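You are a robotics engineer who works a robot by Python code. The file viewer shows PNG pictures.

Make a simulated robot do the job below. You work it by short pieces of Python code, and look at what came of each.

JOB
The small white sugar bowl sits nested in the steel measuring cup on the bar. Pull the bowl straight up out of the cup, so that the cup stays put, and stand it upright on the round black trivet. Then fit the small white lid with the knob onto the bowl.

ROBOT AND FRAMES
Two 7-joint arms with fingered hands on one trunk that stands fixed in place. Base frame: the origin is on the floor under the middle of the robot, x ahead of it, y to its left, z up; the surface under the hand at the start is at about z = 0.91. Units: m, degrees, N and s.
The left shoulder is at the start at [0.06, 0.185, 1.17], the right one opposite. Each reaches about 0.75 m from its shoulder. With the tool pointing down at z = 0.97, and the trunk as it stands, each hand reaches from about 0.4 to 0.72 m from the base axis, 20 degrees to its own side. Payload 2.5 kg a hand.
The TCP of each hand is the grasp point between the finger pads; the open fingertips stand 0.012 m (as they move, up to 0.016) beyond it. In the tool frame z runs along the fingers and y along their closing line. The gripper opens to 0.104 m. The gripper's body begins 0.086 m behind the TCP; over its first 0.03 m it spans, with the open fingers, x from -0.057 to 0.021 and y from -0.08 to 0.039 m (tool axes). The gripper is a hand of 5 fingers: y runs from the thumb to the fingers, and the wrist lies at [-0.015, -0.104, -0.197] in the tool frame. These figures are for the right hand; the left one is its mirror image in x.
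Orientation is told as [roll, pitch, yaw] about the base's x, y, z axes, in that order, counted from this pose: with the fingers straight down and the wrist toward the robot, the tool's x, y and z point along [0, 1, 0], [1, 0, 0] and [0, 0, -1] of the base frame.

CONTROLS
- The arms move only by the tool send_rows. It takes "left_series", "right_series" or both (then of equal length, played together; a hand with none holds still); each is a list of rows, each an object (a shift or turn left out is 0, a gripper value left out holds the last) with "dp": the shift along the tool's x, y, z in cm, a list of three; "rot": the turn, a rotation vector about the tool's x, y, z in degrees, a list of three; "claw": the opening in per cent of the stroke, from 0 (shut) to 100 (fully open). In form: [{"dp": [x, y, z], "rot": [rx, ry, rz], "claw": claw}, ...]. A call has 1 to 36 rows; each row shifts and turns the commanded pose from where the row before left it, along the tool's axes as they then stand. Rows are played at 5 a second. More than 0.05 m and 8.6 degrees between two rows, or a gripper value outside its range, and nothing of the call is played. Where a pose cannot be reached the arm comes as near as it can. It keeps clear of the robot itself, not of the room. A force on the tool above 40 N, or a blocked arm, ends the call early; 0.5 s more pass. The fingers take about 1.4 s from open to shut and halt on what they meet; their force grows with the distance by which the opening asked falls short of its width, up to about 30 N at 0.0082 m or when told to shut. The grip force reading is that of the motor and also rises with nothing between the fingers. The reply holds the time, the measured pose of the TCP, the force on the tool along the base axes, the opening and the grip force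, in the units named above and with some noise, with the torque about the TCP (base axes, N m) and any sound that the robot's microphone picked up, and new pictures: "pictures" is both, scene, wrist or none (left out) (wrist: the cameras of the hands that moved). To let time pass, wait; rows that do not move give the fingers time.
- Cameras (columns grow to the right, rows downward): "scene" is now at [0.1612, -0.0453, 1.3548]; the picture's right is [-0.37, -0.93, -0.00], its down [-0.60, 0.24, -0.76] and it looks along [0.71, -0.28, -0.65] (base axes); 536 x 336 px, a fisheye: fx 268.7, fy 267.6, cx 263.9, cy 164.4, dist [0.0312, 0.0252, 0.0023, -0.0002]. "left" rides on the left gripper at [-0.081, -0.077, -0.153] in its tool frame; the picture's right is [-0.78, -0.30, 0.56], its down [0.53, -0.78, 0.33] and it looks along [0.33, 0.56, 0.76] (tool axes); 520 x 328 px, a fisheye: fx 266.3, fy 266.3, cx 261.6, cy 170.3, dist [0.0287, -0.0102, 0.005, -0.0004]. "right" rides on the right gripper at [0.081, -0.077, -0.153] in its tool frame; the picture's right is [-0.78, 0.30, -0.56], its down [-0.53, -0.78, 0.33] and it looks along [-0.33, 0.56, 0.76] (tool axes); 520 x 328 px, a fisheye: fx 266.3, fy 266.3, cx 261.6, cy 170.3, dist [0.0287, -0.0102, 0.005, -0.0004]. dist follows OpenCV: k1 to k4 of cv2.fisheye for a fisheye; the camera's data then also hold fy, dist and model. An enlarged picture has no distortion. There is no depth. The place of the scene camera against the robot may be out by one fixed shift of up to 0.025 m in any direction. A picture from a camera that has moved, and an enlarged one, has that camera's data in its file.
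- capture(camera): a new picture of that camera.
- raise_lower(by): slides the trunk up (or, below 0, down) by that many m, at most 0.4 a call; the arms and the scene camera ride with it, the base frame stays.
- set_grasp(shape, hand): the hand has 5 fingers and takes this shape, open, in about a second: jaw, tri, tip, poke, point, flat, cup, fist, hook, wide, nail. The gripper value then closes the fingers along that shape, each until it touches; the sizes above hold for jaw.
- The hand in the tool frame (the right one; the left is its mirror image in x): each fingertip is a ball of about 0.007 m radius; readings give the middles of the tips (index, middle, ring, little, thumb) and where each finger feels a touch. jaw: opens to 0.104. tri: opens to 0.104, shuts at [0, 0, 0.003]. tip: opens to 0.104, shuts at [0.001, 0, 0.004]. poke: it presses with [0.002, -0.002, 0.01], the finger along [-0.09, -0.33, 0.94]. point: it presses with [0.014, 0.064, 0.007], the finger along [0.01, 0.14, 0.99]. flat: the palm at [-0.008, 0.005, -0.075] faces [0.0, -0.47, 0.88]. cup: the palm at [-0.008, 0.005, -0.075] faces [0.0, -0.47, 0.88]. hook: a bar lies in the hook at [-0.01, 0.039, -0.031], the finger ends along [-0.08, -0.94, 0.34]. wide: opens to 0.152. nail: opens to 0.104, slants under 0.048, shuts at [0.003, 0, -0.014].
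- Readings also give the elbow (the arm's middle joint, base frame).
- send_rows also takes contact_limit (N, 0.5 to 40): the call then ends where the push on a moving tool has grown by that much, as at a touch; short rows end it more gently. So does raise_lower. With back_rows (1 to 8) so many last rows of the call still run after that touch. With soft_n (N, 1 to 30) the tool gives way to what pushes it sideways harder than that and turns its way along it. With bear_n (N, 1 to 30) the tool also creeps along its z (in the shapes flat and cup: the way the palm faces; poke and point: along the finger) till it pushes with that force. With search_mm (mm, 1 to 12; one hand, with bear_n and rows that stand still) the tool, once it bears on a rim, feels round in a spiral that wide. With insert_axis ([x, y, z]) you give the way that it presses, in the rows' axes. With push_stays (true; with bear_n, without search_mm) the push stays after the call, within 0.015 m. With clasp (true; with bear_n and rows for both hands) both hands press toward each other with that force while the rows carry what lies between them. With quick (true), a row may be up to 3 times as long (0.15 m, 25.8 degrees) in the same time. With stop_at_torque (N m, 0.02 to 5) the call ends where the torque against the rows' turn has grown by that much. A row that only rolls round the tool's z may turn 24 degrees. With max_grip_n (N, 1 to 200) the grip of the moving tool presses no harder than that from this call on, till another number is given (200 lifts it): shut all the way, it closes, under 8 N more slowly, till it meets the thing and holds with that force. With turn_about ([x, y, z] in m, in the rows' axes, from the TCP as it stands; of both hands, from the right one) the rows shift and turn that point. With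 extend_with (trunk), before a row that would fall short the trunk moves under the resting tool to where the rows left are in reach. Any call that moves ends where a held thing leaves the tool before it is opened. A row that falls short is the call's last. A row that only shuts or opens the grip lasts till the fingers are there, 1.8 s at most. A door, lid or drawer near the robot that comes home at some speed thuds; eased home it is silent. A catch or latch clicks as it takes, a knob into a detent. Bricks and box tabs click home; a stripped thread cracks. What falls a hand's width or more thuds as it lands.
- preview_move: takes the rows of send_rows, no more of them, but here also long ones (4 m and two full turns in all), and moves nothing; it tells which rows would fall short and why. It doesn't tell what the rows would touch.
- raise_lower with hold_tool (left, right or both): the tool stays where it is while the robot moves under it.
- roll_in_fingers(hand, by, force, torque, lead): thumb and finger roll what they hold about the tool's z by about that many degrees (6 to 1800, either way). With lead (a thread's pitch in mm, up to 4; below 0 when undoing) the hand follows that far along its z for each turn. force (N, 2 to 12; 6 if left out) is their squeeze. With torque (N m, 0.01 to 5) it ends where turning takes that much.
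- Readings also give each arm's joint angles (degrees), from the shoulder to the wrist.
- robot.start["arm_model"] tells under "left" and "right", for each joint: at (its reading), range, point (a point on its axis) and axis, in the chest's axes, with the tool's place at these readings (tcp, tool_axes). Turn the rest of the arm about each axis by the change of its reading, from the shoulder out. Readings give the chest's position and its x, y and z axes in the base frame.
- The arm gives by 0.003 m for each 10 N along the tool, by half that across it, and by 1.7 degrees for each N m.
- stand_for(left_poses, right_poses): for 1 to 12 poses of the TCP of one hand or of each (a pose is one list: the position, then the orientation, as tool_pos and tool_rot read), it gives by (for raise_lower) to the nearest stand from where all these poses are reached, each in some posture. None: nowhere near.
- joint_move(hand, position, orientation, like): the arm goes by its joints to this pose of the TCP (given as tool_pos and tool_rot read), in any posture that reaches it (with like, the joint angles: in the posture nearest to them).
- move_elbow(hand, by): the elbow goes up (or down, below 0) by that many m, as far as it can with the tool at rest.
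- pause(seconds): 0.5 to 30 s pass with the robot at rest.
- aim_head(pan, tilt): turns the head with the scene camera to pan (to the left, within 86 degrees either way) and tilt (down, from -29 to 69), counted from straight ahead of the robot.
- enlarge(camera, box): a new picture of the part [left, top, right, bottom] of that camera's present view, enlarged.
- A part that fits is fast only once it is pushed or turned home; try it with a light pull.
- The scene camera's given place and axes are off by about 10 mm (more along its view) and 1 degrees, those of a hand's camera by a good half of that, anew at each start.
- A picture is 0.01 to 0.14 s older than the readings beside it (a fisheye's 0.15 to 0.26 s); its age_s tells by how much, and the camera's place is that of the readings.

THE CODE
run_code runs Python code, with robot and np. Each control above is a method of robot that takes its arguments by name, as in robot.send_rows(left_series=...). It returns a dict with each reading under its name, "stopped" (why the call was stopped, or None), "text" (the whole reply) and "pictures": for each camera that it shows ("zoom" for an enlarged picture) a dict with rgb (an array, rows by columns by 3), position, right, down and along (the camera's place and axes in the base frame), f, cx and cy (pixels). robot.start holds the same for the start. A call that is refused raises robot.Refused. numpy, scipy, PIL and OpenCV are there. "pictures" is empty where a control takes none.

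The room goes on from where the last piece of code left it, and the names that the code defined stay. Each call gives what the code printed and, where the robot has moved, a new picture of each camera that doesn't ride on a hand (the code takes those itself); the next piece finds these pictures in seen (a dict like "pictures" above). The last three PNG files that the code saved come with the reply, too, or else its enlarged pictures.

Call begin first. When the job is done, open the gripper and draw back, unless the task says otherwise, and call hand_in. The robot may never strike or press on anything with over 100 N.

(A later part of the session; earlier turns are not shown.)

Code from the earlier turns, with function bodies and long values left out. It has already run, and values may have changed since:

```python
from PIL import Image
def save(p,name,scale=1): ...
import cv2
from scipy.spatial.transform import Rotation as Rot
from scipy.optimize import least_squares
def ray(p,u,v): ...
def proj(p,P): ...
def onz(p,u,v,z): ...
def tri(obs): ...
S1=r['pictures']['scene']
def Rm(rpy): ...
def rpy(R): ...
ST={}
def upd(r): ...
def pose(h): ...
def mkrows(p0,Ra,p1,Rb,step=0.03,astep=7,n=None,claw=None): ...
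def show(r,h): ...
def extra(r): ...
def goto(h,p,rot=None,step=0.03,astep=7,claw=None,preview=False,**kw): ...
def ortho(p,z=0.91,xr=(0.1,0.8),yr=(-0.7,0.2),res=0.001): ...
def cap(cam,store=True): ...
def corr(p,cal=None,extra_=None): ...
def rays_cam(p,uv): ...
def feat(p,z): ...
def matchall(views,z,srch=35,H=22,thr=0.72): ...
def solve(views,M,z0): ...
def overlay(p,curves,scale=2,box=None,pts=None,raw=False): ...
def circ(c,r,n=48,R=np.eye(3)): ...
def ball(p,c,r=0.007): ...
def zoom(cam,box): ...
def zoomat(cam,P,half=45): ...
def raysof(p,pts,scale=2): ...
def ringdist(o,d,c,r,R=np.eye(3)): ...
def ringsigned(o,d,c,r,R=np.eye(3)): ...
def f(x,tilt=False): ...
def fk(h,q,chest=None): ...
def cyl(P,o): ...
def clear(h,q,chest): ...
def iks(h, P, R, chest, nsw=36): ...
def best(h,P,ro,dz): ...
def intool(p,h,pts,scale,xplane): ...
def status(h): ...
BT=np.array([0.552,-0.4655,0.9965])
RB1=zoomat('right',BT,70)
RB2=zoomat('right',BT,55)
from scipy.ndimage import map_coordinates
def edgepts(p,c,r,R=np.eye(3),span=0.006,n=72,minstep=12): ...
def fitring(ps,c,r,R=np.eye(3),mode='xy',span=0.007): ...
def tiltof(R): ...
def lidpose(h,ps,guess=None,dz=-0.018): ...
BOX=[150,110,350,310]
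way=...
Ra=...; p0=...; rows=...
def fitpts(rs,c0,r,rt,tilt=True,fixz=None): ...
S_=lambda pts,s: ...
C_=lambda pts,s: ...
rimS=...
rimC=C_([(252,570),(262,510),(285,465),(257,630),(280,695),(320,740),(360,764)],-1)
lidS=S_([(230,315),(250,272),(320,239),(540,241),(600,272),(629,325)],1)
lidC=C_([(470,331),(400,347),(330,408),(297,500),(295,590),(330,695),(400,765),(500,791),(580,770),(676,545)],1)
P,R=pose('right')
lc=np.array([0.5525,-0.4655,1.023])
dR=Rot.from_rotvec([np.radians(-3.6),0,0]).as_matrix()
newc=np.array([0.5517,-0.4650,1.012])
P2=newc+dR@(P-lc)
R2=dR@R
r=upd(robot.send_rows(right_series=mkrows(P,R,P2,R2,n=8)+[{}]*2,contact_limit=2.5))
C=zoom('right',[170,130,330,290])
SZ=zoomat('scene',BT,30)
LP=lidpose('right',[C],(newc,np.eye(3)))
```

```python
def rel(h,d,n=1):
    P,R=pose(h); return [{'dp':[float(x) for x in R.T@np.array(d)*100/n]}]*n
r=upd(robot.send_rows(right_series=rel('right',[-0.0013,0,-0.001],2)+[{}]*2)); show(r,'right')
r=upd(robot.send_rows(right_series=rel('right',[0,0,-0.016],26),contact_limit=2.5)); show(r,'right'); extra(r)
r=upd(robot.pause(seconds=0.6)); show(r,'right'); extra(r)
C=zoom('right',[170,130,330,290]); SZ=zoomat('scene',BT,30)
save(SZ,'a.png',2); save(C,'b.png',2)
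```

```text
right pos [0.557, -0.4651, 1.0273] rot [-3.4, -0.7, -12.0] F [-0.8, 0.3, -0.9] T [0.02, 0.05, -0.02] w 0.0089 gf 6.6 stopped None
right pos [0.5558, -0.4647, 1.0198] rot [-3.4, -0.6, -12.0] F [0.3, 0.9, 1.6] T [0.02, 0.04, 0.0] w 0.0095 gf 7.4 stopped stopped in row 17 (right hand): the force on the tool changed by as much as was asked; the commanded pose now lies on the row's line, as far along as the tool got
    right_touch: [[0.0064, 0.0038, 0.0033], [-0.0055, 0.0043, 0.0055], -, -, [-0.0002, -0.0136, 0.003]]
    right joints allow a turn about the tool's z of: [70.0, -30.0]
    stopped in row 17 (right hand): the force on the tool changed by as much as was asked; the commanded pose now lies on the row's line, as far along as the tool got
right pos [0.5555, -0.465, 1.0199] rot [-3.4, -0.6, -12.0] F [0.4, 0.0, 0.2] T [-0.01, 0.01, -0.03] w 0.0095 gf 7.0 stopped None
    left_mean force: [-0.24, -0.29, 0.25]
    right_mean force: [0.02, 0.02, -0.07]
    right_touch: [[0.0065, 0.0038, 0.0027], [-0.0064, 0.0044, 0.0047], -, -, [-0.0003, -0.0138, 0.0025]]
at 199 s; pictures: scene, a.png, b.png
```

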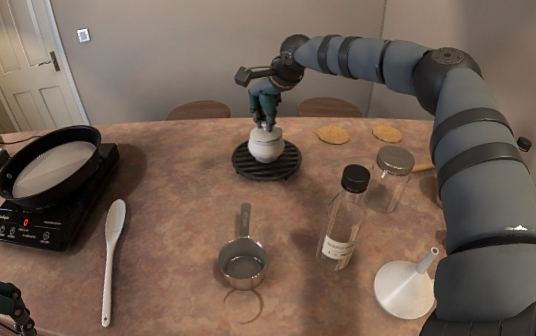

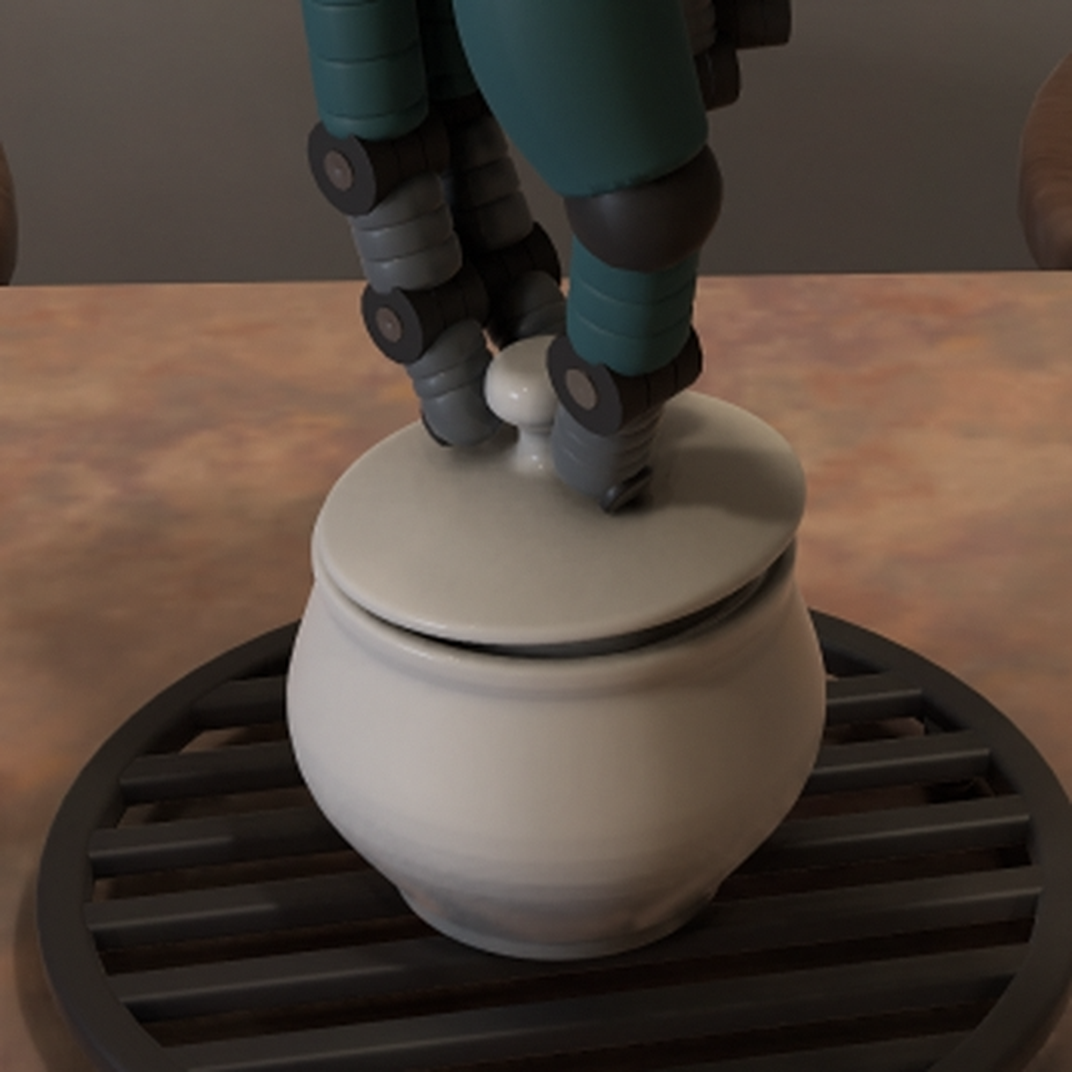

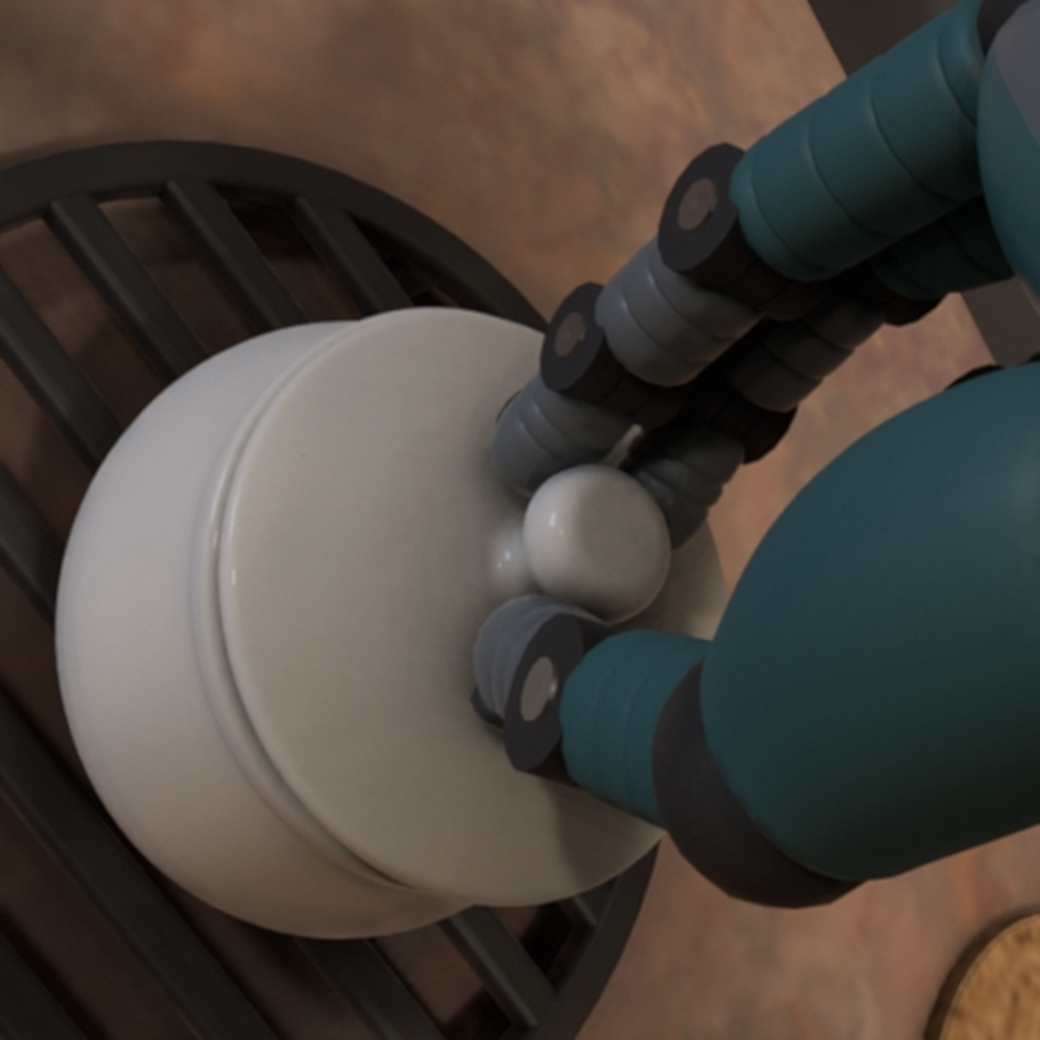

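```python
SC=lambda p,pts,sc=2:raysof(p,pts,sc)
# belly as a torus: calibrate on the pictures with the bowl at BT
def bell(rs,c,a,b): return np.array([ringsigned(o,d,np.array(c),a)-b for o,d in rs])*1000
ref=SC(RB1,[(91,540),(110,420),(180,305),(300,222),(105,660),(170,785),(280,858),(400,882)])+SC(RB2,[(121,550),(145,420),(230,288),(350,210),(140,670),(220,800),(330,868),(450,887)])
s=least_squares(lambda x:bell(ref,[BT[0],BT[1],x[0]],x[1],x[2]),[0.967,0.02,0.024],x_scale=0.001); print(s.x,s.fun.round(1)); zb,a_,b_=s.x
now=SC(C,[(56,640),(80,512),(130,425),(220,352),(300,325),(75,752),(130,845),(220,913),(340,939),(420,927)])
s=least_squares(lambda x:bell(now,[x[0],x[1],zb],a_,b_),BT[:2],x_scale=0.001); print('bowl (right cam)',s.x,s.fun.round(1))
lidC=[(x,1) for x in SC(C,[(430,307),(350,326),(270,405),(230,500),(219,590),(235,690),(290,800),(380,874),(500,907),(590,888),(650,848),(723,580),(710,530)])]
lidS=[(x,1) for x in SC(SZ,[(313,540),(335,488),(400,433),(700,394),(770,425),(806,490),(770,565),(660,625),(520,645),(400,622)])]
print('lid C',fitpts(lidC,[0.552,-0.465,1.005],0.0382,0.001))
print('lid both',fitpts(lidC+lidS,[0.552,-0.465,1.005],0.0382,0.001))
```

```text
[0.9642 0.0115 0.0331] [-0.1  0.3  0.4  0.3  0.5  1.5  1.   0.6 -1.4 -1.4 -1.  -0.8 -1.  -0.1
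  0.4  0.7]
bowl (right cam) [ 0.5499 -0.4662] [-0.4 -0.3  0.1  0.3  0.2 -0.   0.2  0.3  0.1 -0. ]
lid C (array([ 0.5481, -0.4653,  1.0033]), array([2.7946, 0.8899]), array([-0.2,  0.4, -0.2, -0.3,  0. ,  0.2,  0.4, -0.2, -0.3, -0.1,  0.3,
        0. , -0.1]))
lid both (array([ 0.5478, -0.464 ,  1.0056]), array([5.193 , 1.4812]), array([-0.5, -0.2, -0.8, -0.8, -0.2,  0.2,  0.7,  0.2, -0.3, -0.5, -0.5,
       -0.5, -0.5,  0.4, -0.3,  0. ,  0.7,  0.4, -0.7, -0.4,  0.1,  0.2,
       -0.3]))
at 199 s; pictures: none, as the robot has not moved
```

```python
r=upd(robot.send_rows(right_series=rel('right',[0.0015,0,0.009],8)+[{}]*4)); show(r,'right'); extra(r)
upd(robot.pause(seconds=1.5))
C=zoom('right',[170,130,330,290]); SZ=zoomat('scene',BT,30)
LP=lidpose('right',[C],(np.array([0.551,-0.465,1.012]),np.eye(3)))
overlay(SZ,[circ(LP[0],0.0392,R=LP[1]),circ(BT,0.037)],2).save('a.png'); overlay(C,[circ(LP[0],0.0392,R=LP[1]),circ(BT,0.037)],2).save('b.png')
```

```text
right pos [0.5553, -0.4664, 1.0293] rot [-3.5, -0.9, -12.0] F [-0.3, 0.2, -0.4] T [-0.03, -0.04, -0.02] w 0.0095 gf 7.3 stopped None
    left_mean force: [-0.24, 0.08, -0.02]
    right_mean force: [-0.02, 0.38, -0.44]
    right_touch: [[0.0069, 0.0041, 0.0029], [-0.0054, 0.004, 0.004], -, -, [-0.0003, -0.0128, 0.0023]]
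    right joints allow a turn about the tool's z of: [70.0, -30.0]
lid c [ 0.5509 -0.4657  1.0124] tool [ 0.0008 -0.0046  0.0168] tilt [2.7967 1.2722] n tool [-0.0291  0.0588 -0.9978] (33, 34, 0.037)
at 203 s; pictures: scene, a.png, b.png
```

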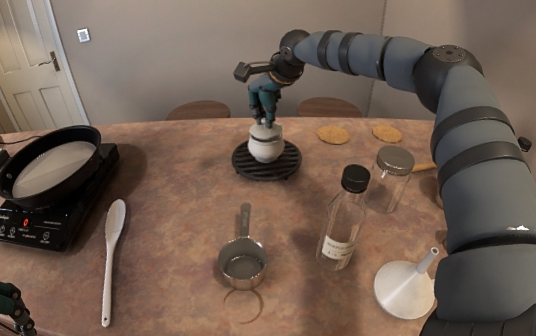

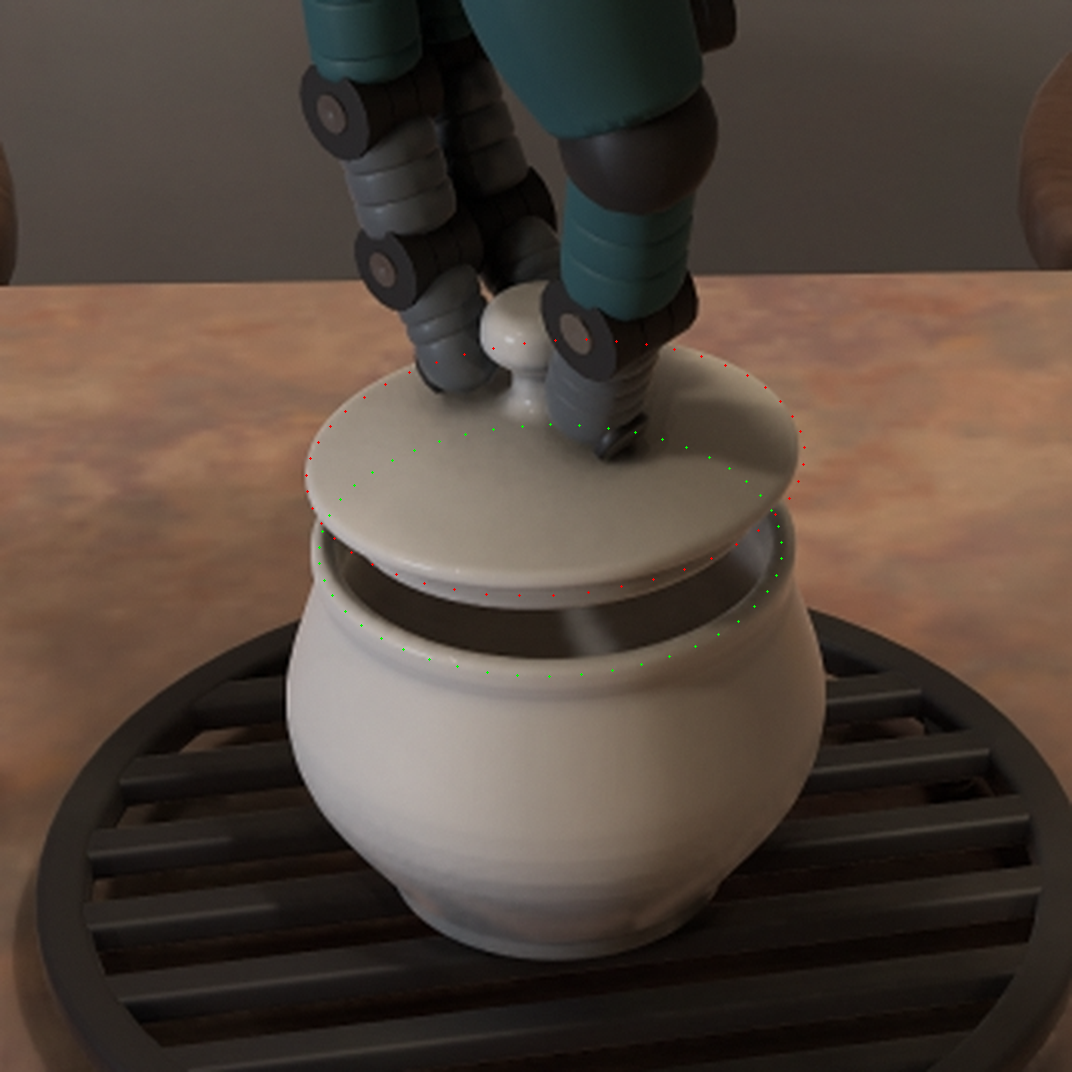

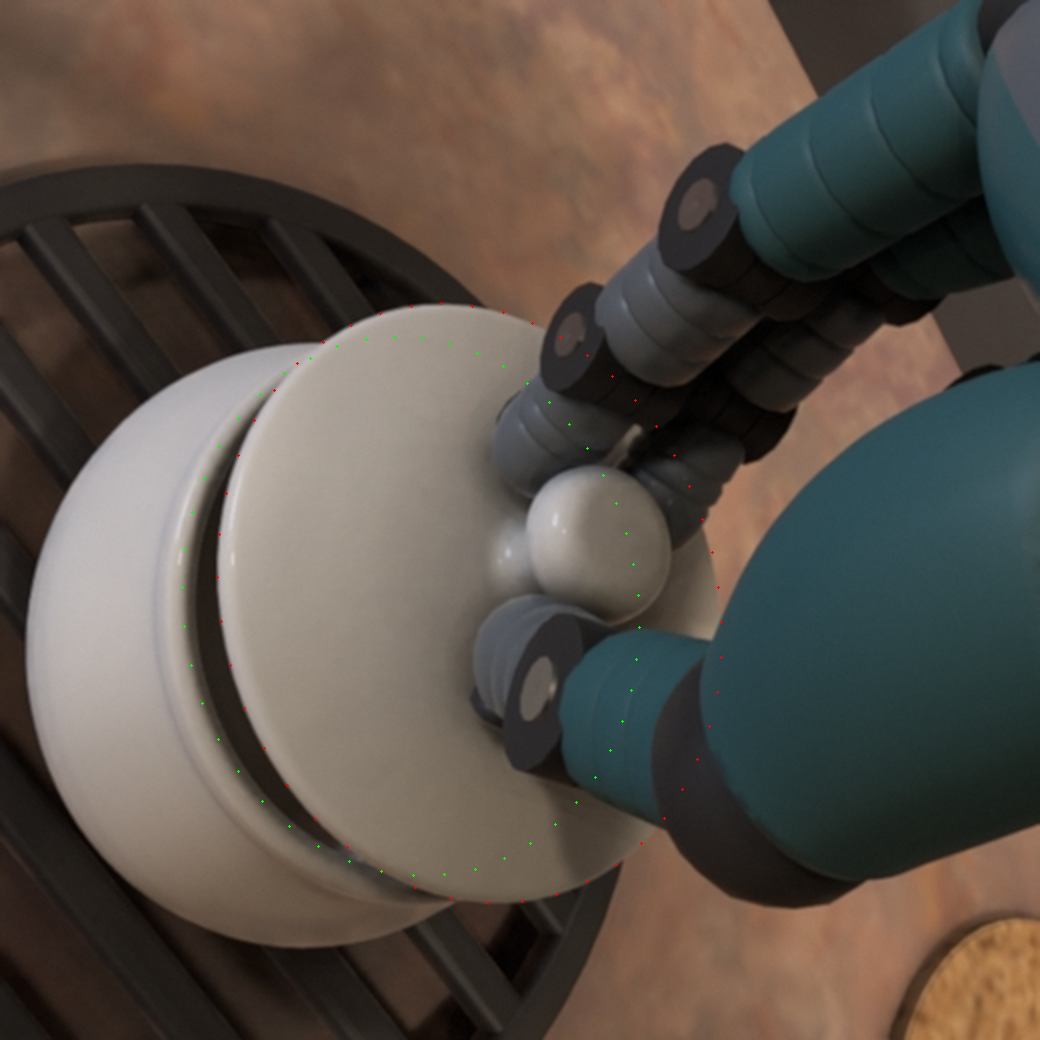

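```python
def bowlpos(C,c0):
    # silhouette of the belly against the dark trivet
    q=corr(C); g=cv2.GaussianBlur(C['rgb'][...,2].astype(np.float32),(0,0),0.8); rs=[]
    c2=proj(q,[c0[0],c0[1],zb])[0]
    for t in np.radians(np.arange(95,255,5)):
        s=np.arange(60,330,0.25); u=c2[0]+s*np.cos(t); v=c2[1]+s*np.sin(t); ok=(u>2)&(v>2)&(u<517)&(v<517); u=u[ok];v=v[ok]
        w=map_coordinates(g,[v,u],order=1); d=w[:-12]-w[12:]
        cand=[k for k in range(1,len(d)-1) if d[k]>20 and d[k]>=d[k-1] and d[k]>=d[k+1]]
        cand=[(abs(bell([(q['position'],ray(q,u[k+6],v[k+6]))],[c0[0],c0[1],zb],a_,b_)[0]),k) for k in cand]
        if cand and min(cand)[0]<3: k=min(cand)[1]; rs.append((q['position'],ray(q,u[k+6],v[k+6])))
    s=least_squares(lambda x:bell(rs,[x[0],x[1],zb],a_,b_),c0[:2],x_scale=0.001,loss='cauchy',f_scale=0.4); print('bowl',s.x,len(rs),np.median(abs(s.fun)).round(2)); return s.x
bp=bowlpos(C,[0.55,-0.466])
P,R=pose('right'); lc=LP[0]; dR=Rot.from_rotvec(np.radians([1.4,-3.3,0])).as_matrix()
newc=np.array([bp[0]+0.0007,bp[1]+0.0003,1.0115]); P2=newc+dR@(P-lc); R2=dR@R
r=upd(robot.send_rows(right_series=mkrows(P,R,P2,R2,n=6)+[{}]*2,contact_limit=2.5)); show(r,'right'); extra(r); print(P2,rpy(R2))
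upd(robot.pause(seconds=1))
C=zoom('right',[170,130,330,290]); SZ=zoomat('scene',BT,30)
LP=lidpose('right',[C],(newc,np.eye(3))); bp=bowlpos(C,bp); print(LP[0][:2]-bp)
overlay(SZ,[circ(LP[0],0.0392,R=LP[1])],2).save('a.png'); overlay(C,[circ(LP[0],0.0392,R=LP[1]),circ([*bp,BT[2]],0.037)],2).save('b.png')
```

```text
bowl [ 0.5511 -0.4664] 32 0.18
right pos [0.5573, -0.4655, 1.0269] rot [-1.7, -3.7, -12.0] F [0.5, -1.1, 0.1] T [0.03, -0.01, -0.01] w 0.0088 gf 7.3 stopped None
    left_mean force: [0.27, 0.19, -0.41]
    right_mean force: [0.1, -0.47, -0.36]
    right_touch: [[0.0062, 0.004, 0.0027], [-0.0056, 0.0045, 0.0044], -, -, [-0.0002, -0.0127, 0.0025]]
    right joints allow a turn about the tool's z of: [80.0, -30.0]
[ 0.5551 -0.4673  1.0285] [ -1.4408  -3.8356 -12.0851]
lid c [ 0.5525 -0.4658  1.0115] tool [-0.0008 -0.0057  0.0152] tilt [-0.866   0.1665] n tool [-0.0299  0.0492 -0.9983] (32, 33, 0.034)
bowl [ 0.5508 -0.4668] 32 0.2
[0.0017 0.001 ]
at 205 s; pictures: scene, a.png, b.png
```

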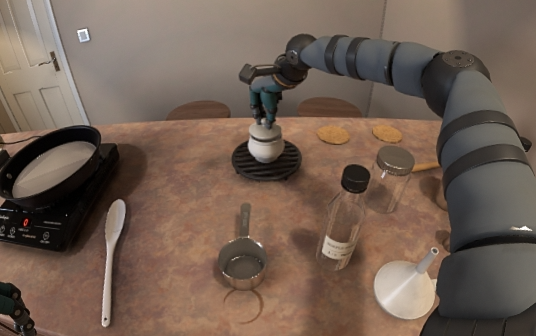

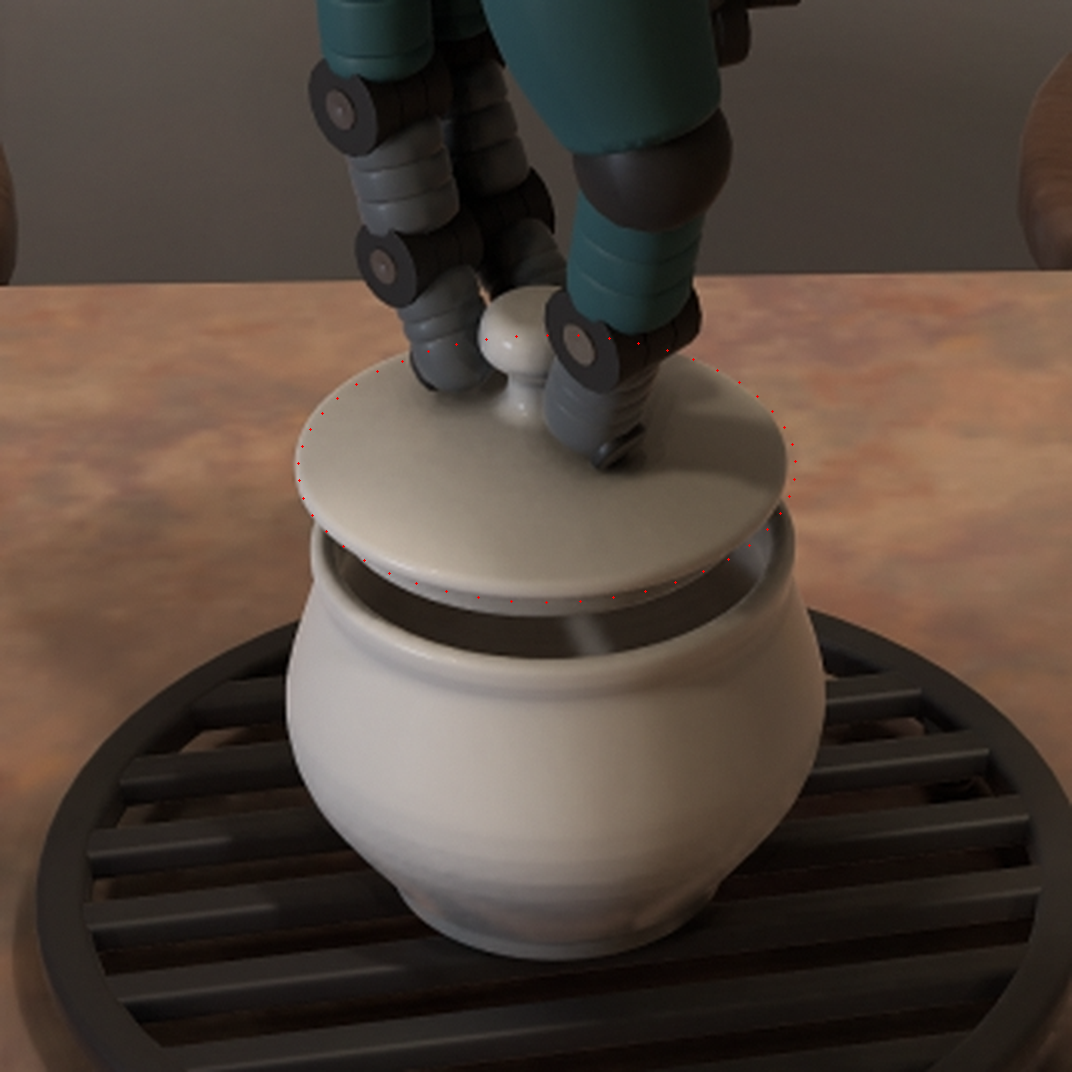

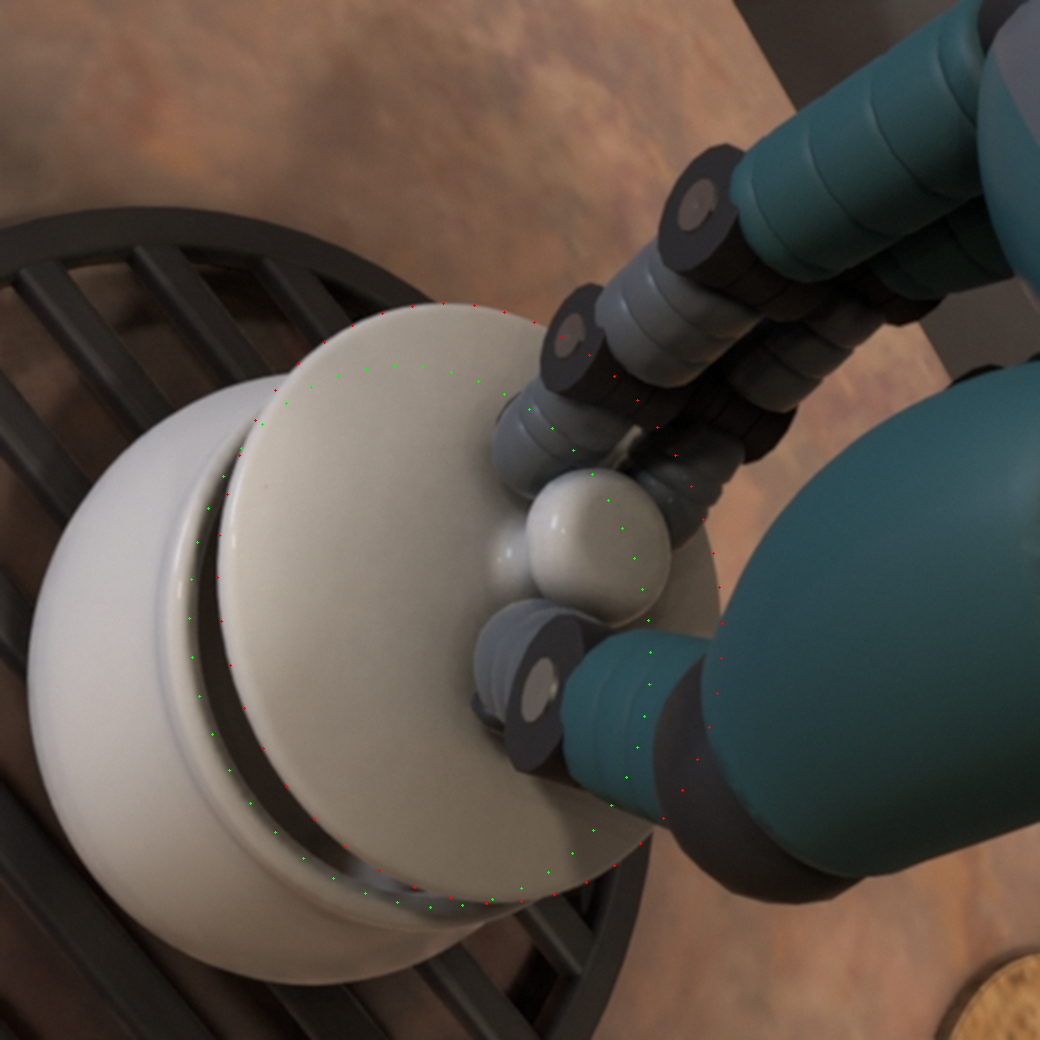

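```python
def look():
    global C,SZ,LP,bp
    upd(robot.pause(seconds=0.5))
    C=zoom('right',[170,130,330,290]); SZ=zoomat('scene',BT,30); P,R=pose('right')
    LP=lidpose('right',[C],(P+R@[-0.0005,-0.005,0.016],np.eye(3))); bp=bowlpos(C,bp); print('offset',LP[0][:2]-bp)
    save(SZ,'a.png',2); overlay(C,[circ(LP[0],0.0392,R=LP[1])],2).save('b.png')
r=upd(robot.send_rows(right_series=rel('right',[-0.0012,-0.0007,-0.003],4)+[{}]*2,contact_limit=2.5)); show(r,'right'); extra(r)
look()
```

```text
right pos [0.554, -0.467, 1.0245] rot [-1.7, -3.7, -12.0] F [-0.3, -1.0, -0.6] T [-0.01, 0.03, -0.01] w 0.0085 gf 7.6 stopped None
    left_mean force: [0.41, -0.23, -0.25]
    right_mean force: [0.34, 0.03, -0.56]
    right_touch: [[0.0069, 0.0043, 0.0033], [-0.006, 0.0038, 0.004], -, -, [0.0014, -0.0136, 0.0019]]
    right joints allow a turn about the tool's z of: [80.0, -30.0]
lid c [ 0.5509 -0.4656  1.0083] tool [ 0.0012 -0.0045  0.016 ] tilt [-2.1901  0.1373] n tool [-0.0353  0.0267 -0.999 ] (31, 32, 0.027)
bowl [ 0.5508 -0.4667] 32 0.18
offset [0.0001 0.0011]
at 207 s; pictures: scene, a.png, b.png
```

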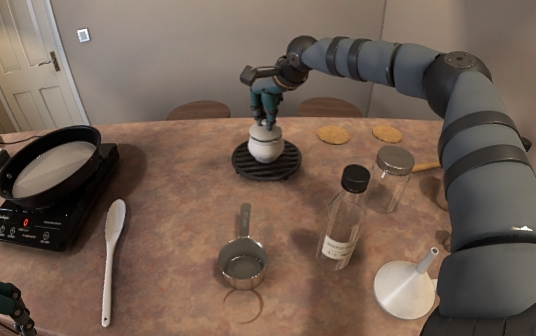

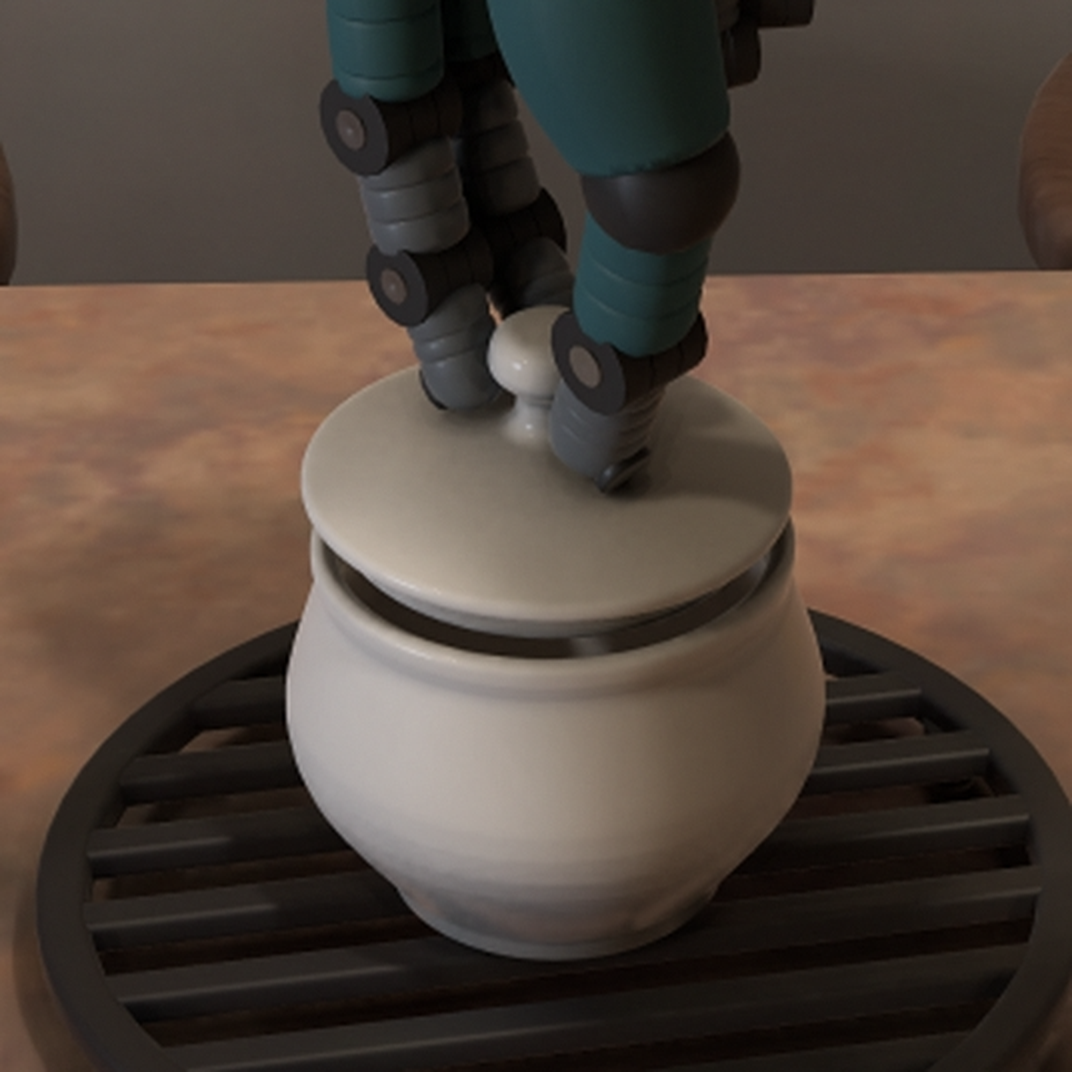

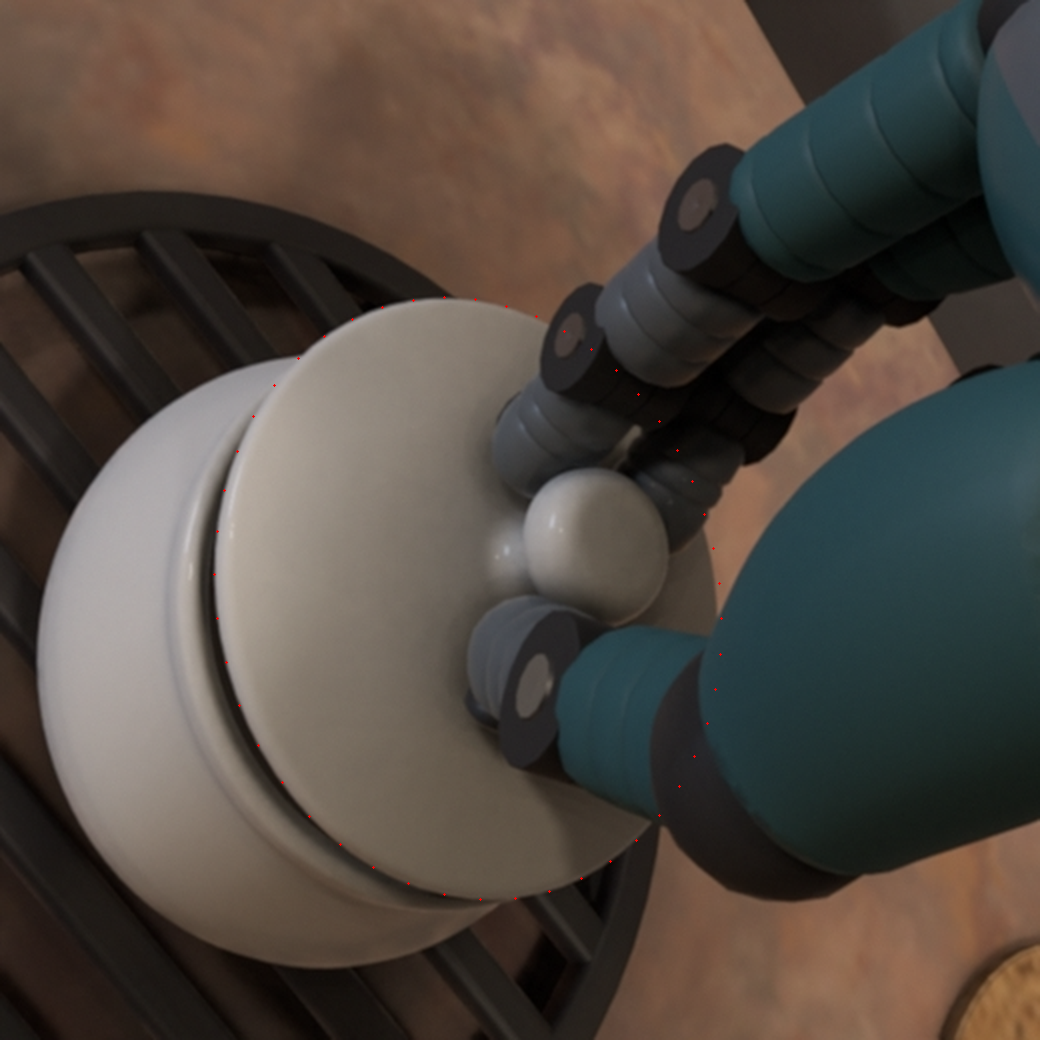

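```python
r=upd(robot.send_rows(right_series=rel('right',[0,-0.0006,-0.001],2)+rel('right',[0,0,-0.011],22),contact_limit=3)); show(r,'right'); extra(r)
look(); print(ST['right_mean force'])
```

```text
right pos [0.5557, -0.4663, 1.0169] rot [-1.8, -3.7, -11.9] F [-0.1, 0.0, 0.8] T [0.0, 0.01, 0.0] w 0.0087 gf 6.7 stopped stopped in row 23 (right hand): the force on the tool changed by as much as was asked; the commanded pose now lies on the row's line, as far along as the tool got
    right_touch: [[0.006, 0.0038, 0.0019], [-0.0059, 0.0044, 0.0054], -, -, [0.0007, -0.0153, 0.0031]]
    right joints allow a turn about the tool's z of: [80.0, -30.0]
    stopped in row 23 (right hand): the force on the tool changed by as much as was asked; the commanded pose now lies on the row's line, as far along as the tool got
lid c [ 0.5517 -0.4679  0.9988] tool [-0.0019 -0.0047  0.018 ] tilt [ 0.4887 -0.6899] n tool [-0.0396  0.0771 -0.9962] (14, 14, 0.035)
bowl [ 0.5513 -0.4672] 32 0.12
offset [ 0.0005 -0.0006]
[-0.14, -0.15, 0.65]
at 213 s; pictures: scene, a.png, b.png
```

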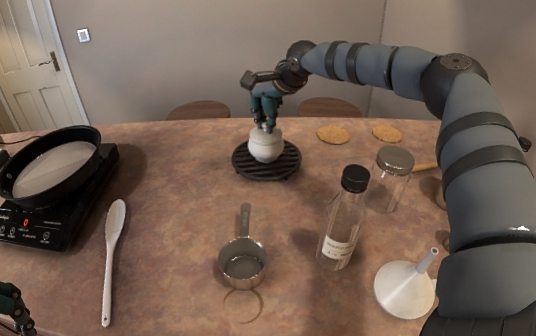

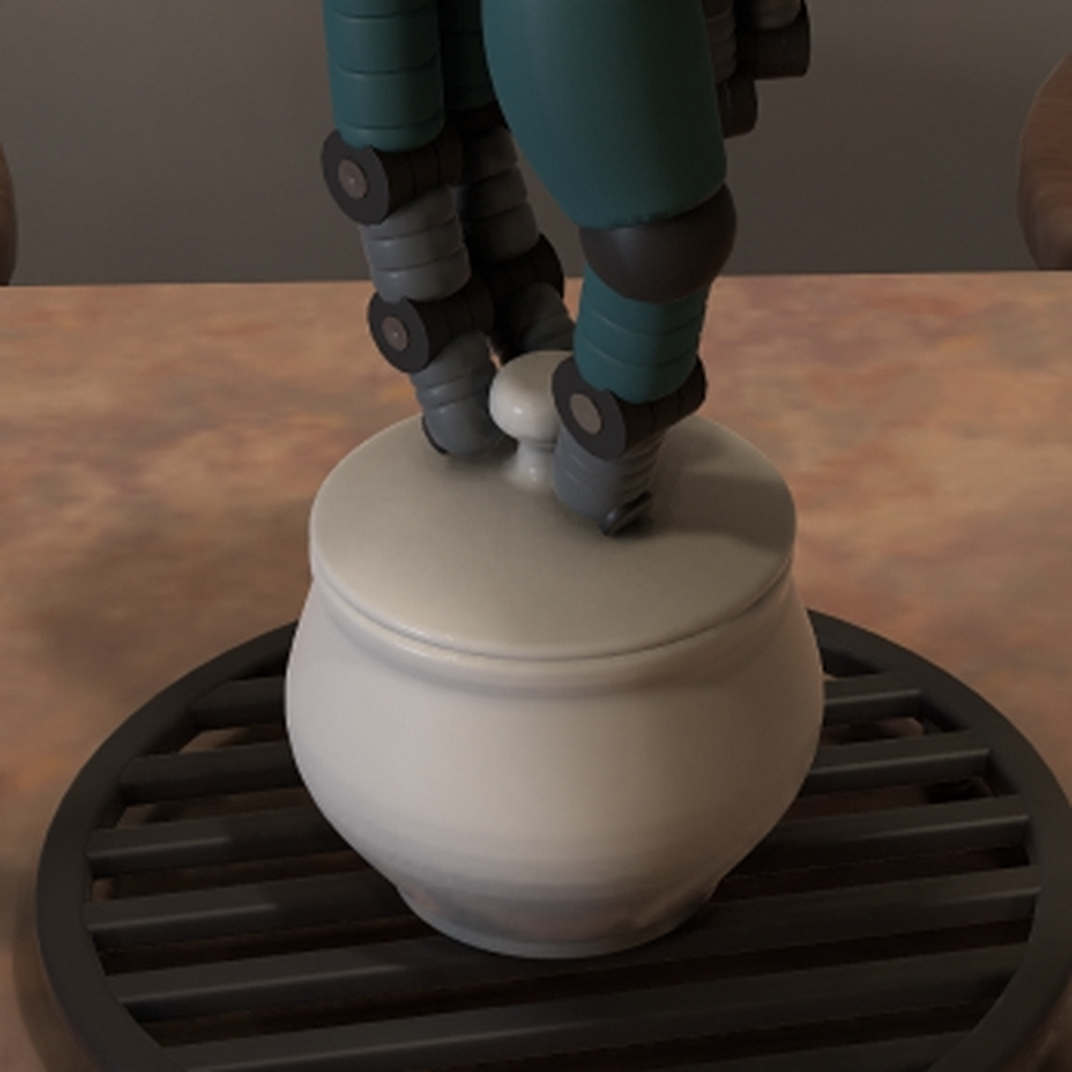

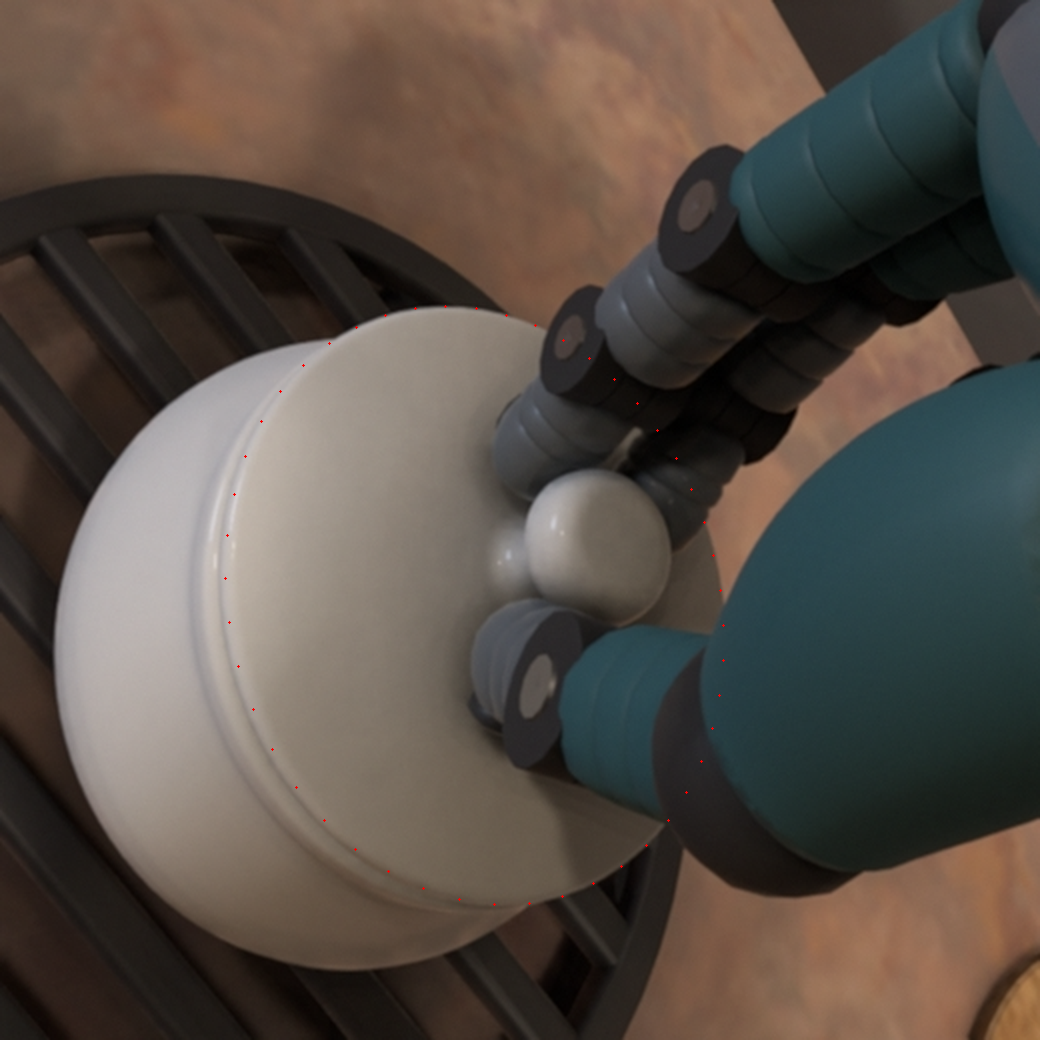

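```python
z0=ST['right_tool_pos'][2]
r=upd(robot.send_rows(right_series=rel('right',[0,0,-0.005],14),contact_limit=7)); show(r,'right'); extra(r)
r=upd(robot.pause(seconds=0.6)); show(r,'right'); extra(r)
S1_=zoomat('scene',BT,30)
for i in range(8):
    if ST['right_mean force'][2]<1.2: break
    r=upd(robot.send_rows(right_series=rel('right',[0,0,0.0005])+[{}]*4)); print(r['right_tool_pos'],r['right_mean force'])
r=upd(robot.send_rows(right_series=[{'claw':c} for c in(14,18,23,30,38)]+[{}]*2)); show(r,'right'); extra(r)
upd(robot.pause(seconds=0.5)); S2_=zoomat('scene',BT,30)
Image.fromarray(np.hstack([S1_['rgb'],S2_['rgb']])).resize((1608,804),Image.LANCZOS).save('a.png'); save(zoom('right',[170,130,330,290]),'b.png',1.5)
```

```text
right pos [0.5559, -0.467, 1.0172] rot [-1.6, -3.6, -12.0] F [0.8, -0.7, 1.1] T [-0.04, 0.05, -0.03] w 0.0076 gf 7.0 stopped stopped in row 11 (right hand): the force on the tool changed by as much as was asked; the commanded pose now lies on the row's line, as far along as the tool got
    right_touch: [[0.0066, 0.0043, 0.0031], [-0.0062, 0.0038, 0.0048], -, -, [0.0009, -0.0148, 0.0045]]
    right joints allow a turn about the tool's z of: [80.0, -30.0]
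    stopped in row 11 (right hand): the force on the tool changed by as much as was asked; the commanded pose now lies on the row's line, as far along as the tool got
right pos [0.5558, -0.4673, 1.0172] rot [-1.7, -3.7, -12.0] F [-0.3, 0.8, 0.3] T [0.0, 0.03, -0.03] w 0.0076 gf 6.9 stopped None
    left_mean force: [-0.1, 0.21, 0.1]
    right_mean force: [-0.15, 0.61, 0.08]
    right_touch: [[0.0059, 0.0039, 0.0033], [-0.0066, 0.0044, 0.0045], -, -, [0.0017, -0.015, 0.0039]]
right pos [0.556, -0.468, 1.0155] rot [-1.7, -3.7, -12.0] F [-0.4, 0.6, 0.5] T [-0.03, 0.02, -0.01] w 0.0361 gf 0.0 stopped None
    left_mean force: [-0.08, 0.01, -0.01]
    right_mean force: [-0.03, 0.19, 0.25]
    right joints allow a turn about the tool's z of: [80.0, -30.0]
at 220 s; pictures: scene, a.png, b.png
```

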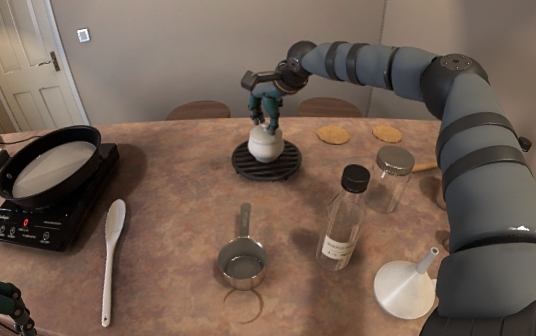

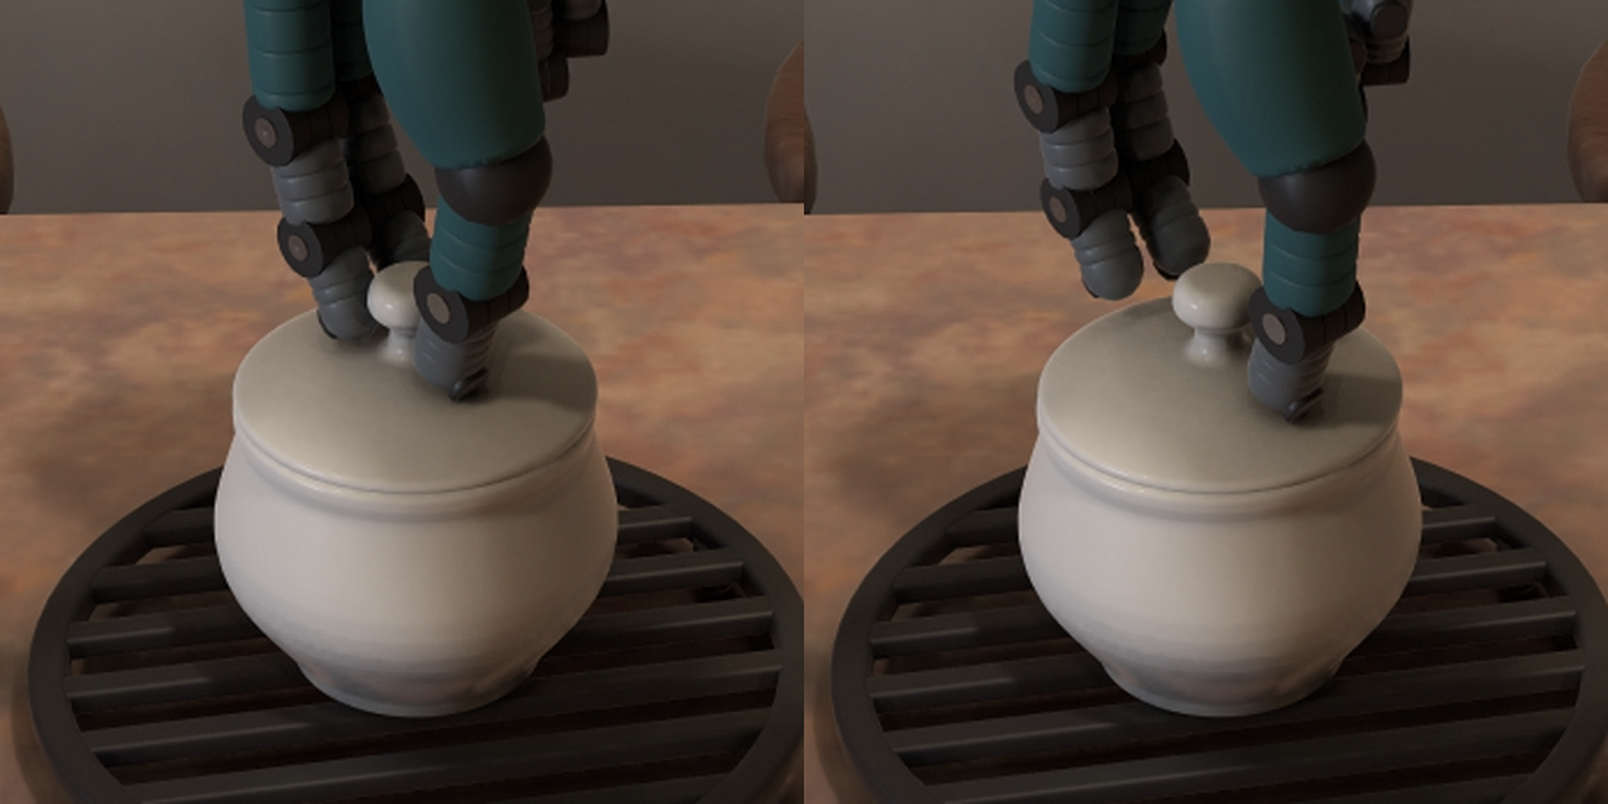

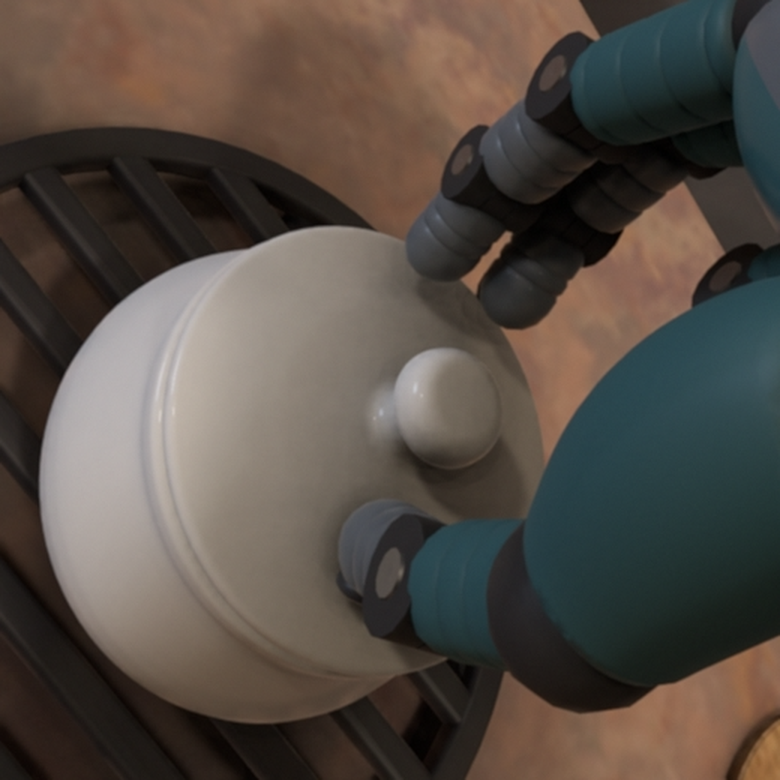

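```python
r=upd(robot.send_rows(right_series=[{'claw':50},{'claw':60}]+rel('right',[-0.002,0,0.035],7),contact_limit=3)); show(r,'right')
r=goto('right',[0.55,-0.465,1.11],[0,0,-12],step=0.02,claw=100)
upd(robot.pause(seconds=0.5)); F1=zoomat('right',BT,45)
r=goto('right',[0.45,-0.40,1.20],[0,0,-5],step=0.025); status('right')
upd(robot.pause(seconds=2)); F2=zoomat('scene',BT-[0,0,0.02],40)
Image.fromarray(np.hstack([cv2.resize(F1['rgb'],(800,800),interpolation=cv2.INTER_CUBIC),cv2.resize(F2['rgb'],(800,800),interpolation=cv2.INTER_CUBIC)])).save('a.png')
upd(robot.aim_head(pan=-45,tilt=50)); E1=cap('scene',False)
Image.fromarray(np.vstack([S1['rgb'],E1['rgb']])).resize((1072,1344),Image.LANCZOS).save('b.png')
Image.fromarray(np.hstack([ortho(corr(S1),0.96,(0.2,0.65),(-0.55,-0.1),0.0006),ortho(corr(E1),0.96,(0.2,0.65),(-0.55,-0.1),0.0006)])).save('c.png')
```

```text
right pos [0.5547, -0.4673, 1.0499] rot [-1.7, -3.7, -12.0] F [0.2, -0.1, 0.4] T [-0.02, -0.01, -0.05] w 0.0633 gf 0.0 stopped None
right pos [0.548, -0.4638, 1.1108] rot [-0.1, -0.2, -11.9] F [0.1, 0.3, -0.7] T [0.02, 0.01, -0.01] w 0.0961 gf 0.1 stopped None
    right joints allow a turn about the tool's z of: [70.0, -20.0]
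right pos [0.4481, -0.399, 1.1988] rot [0.0, 0.1, -5.1] F [-0.3, 0.4, 0.6] T [0.01, -0.05, -0.03] w 0.0961 gf 0.0 stopped None
    right joints allow a turn about the tool's z of: [100.0, -70.0]
right q [-16.8, 114.6, 41.5, 82.7, 103.2, -78.3, 14.2] elbow [0.1071, -0.4243, 1.2879] chest [0.0036, -0.0005, 1.1721] clear (np.float64(0.11936031293913114), 'bottle', 4)
at 232 s; pictures: scene, a.png, b.png, c.png
```

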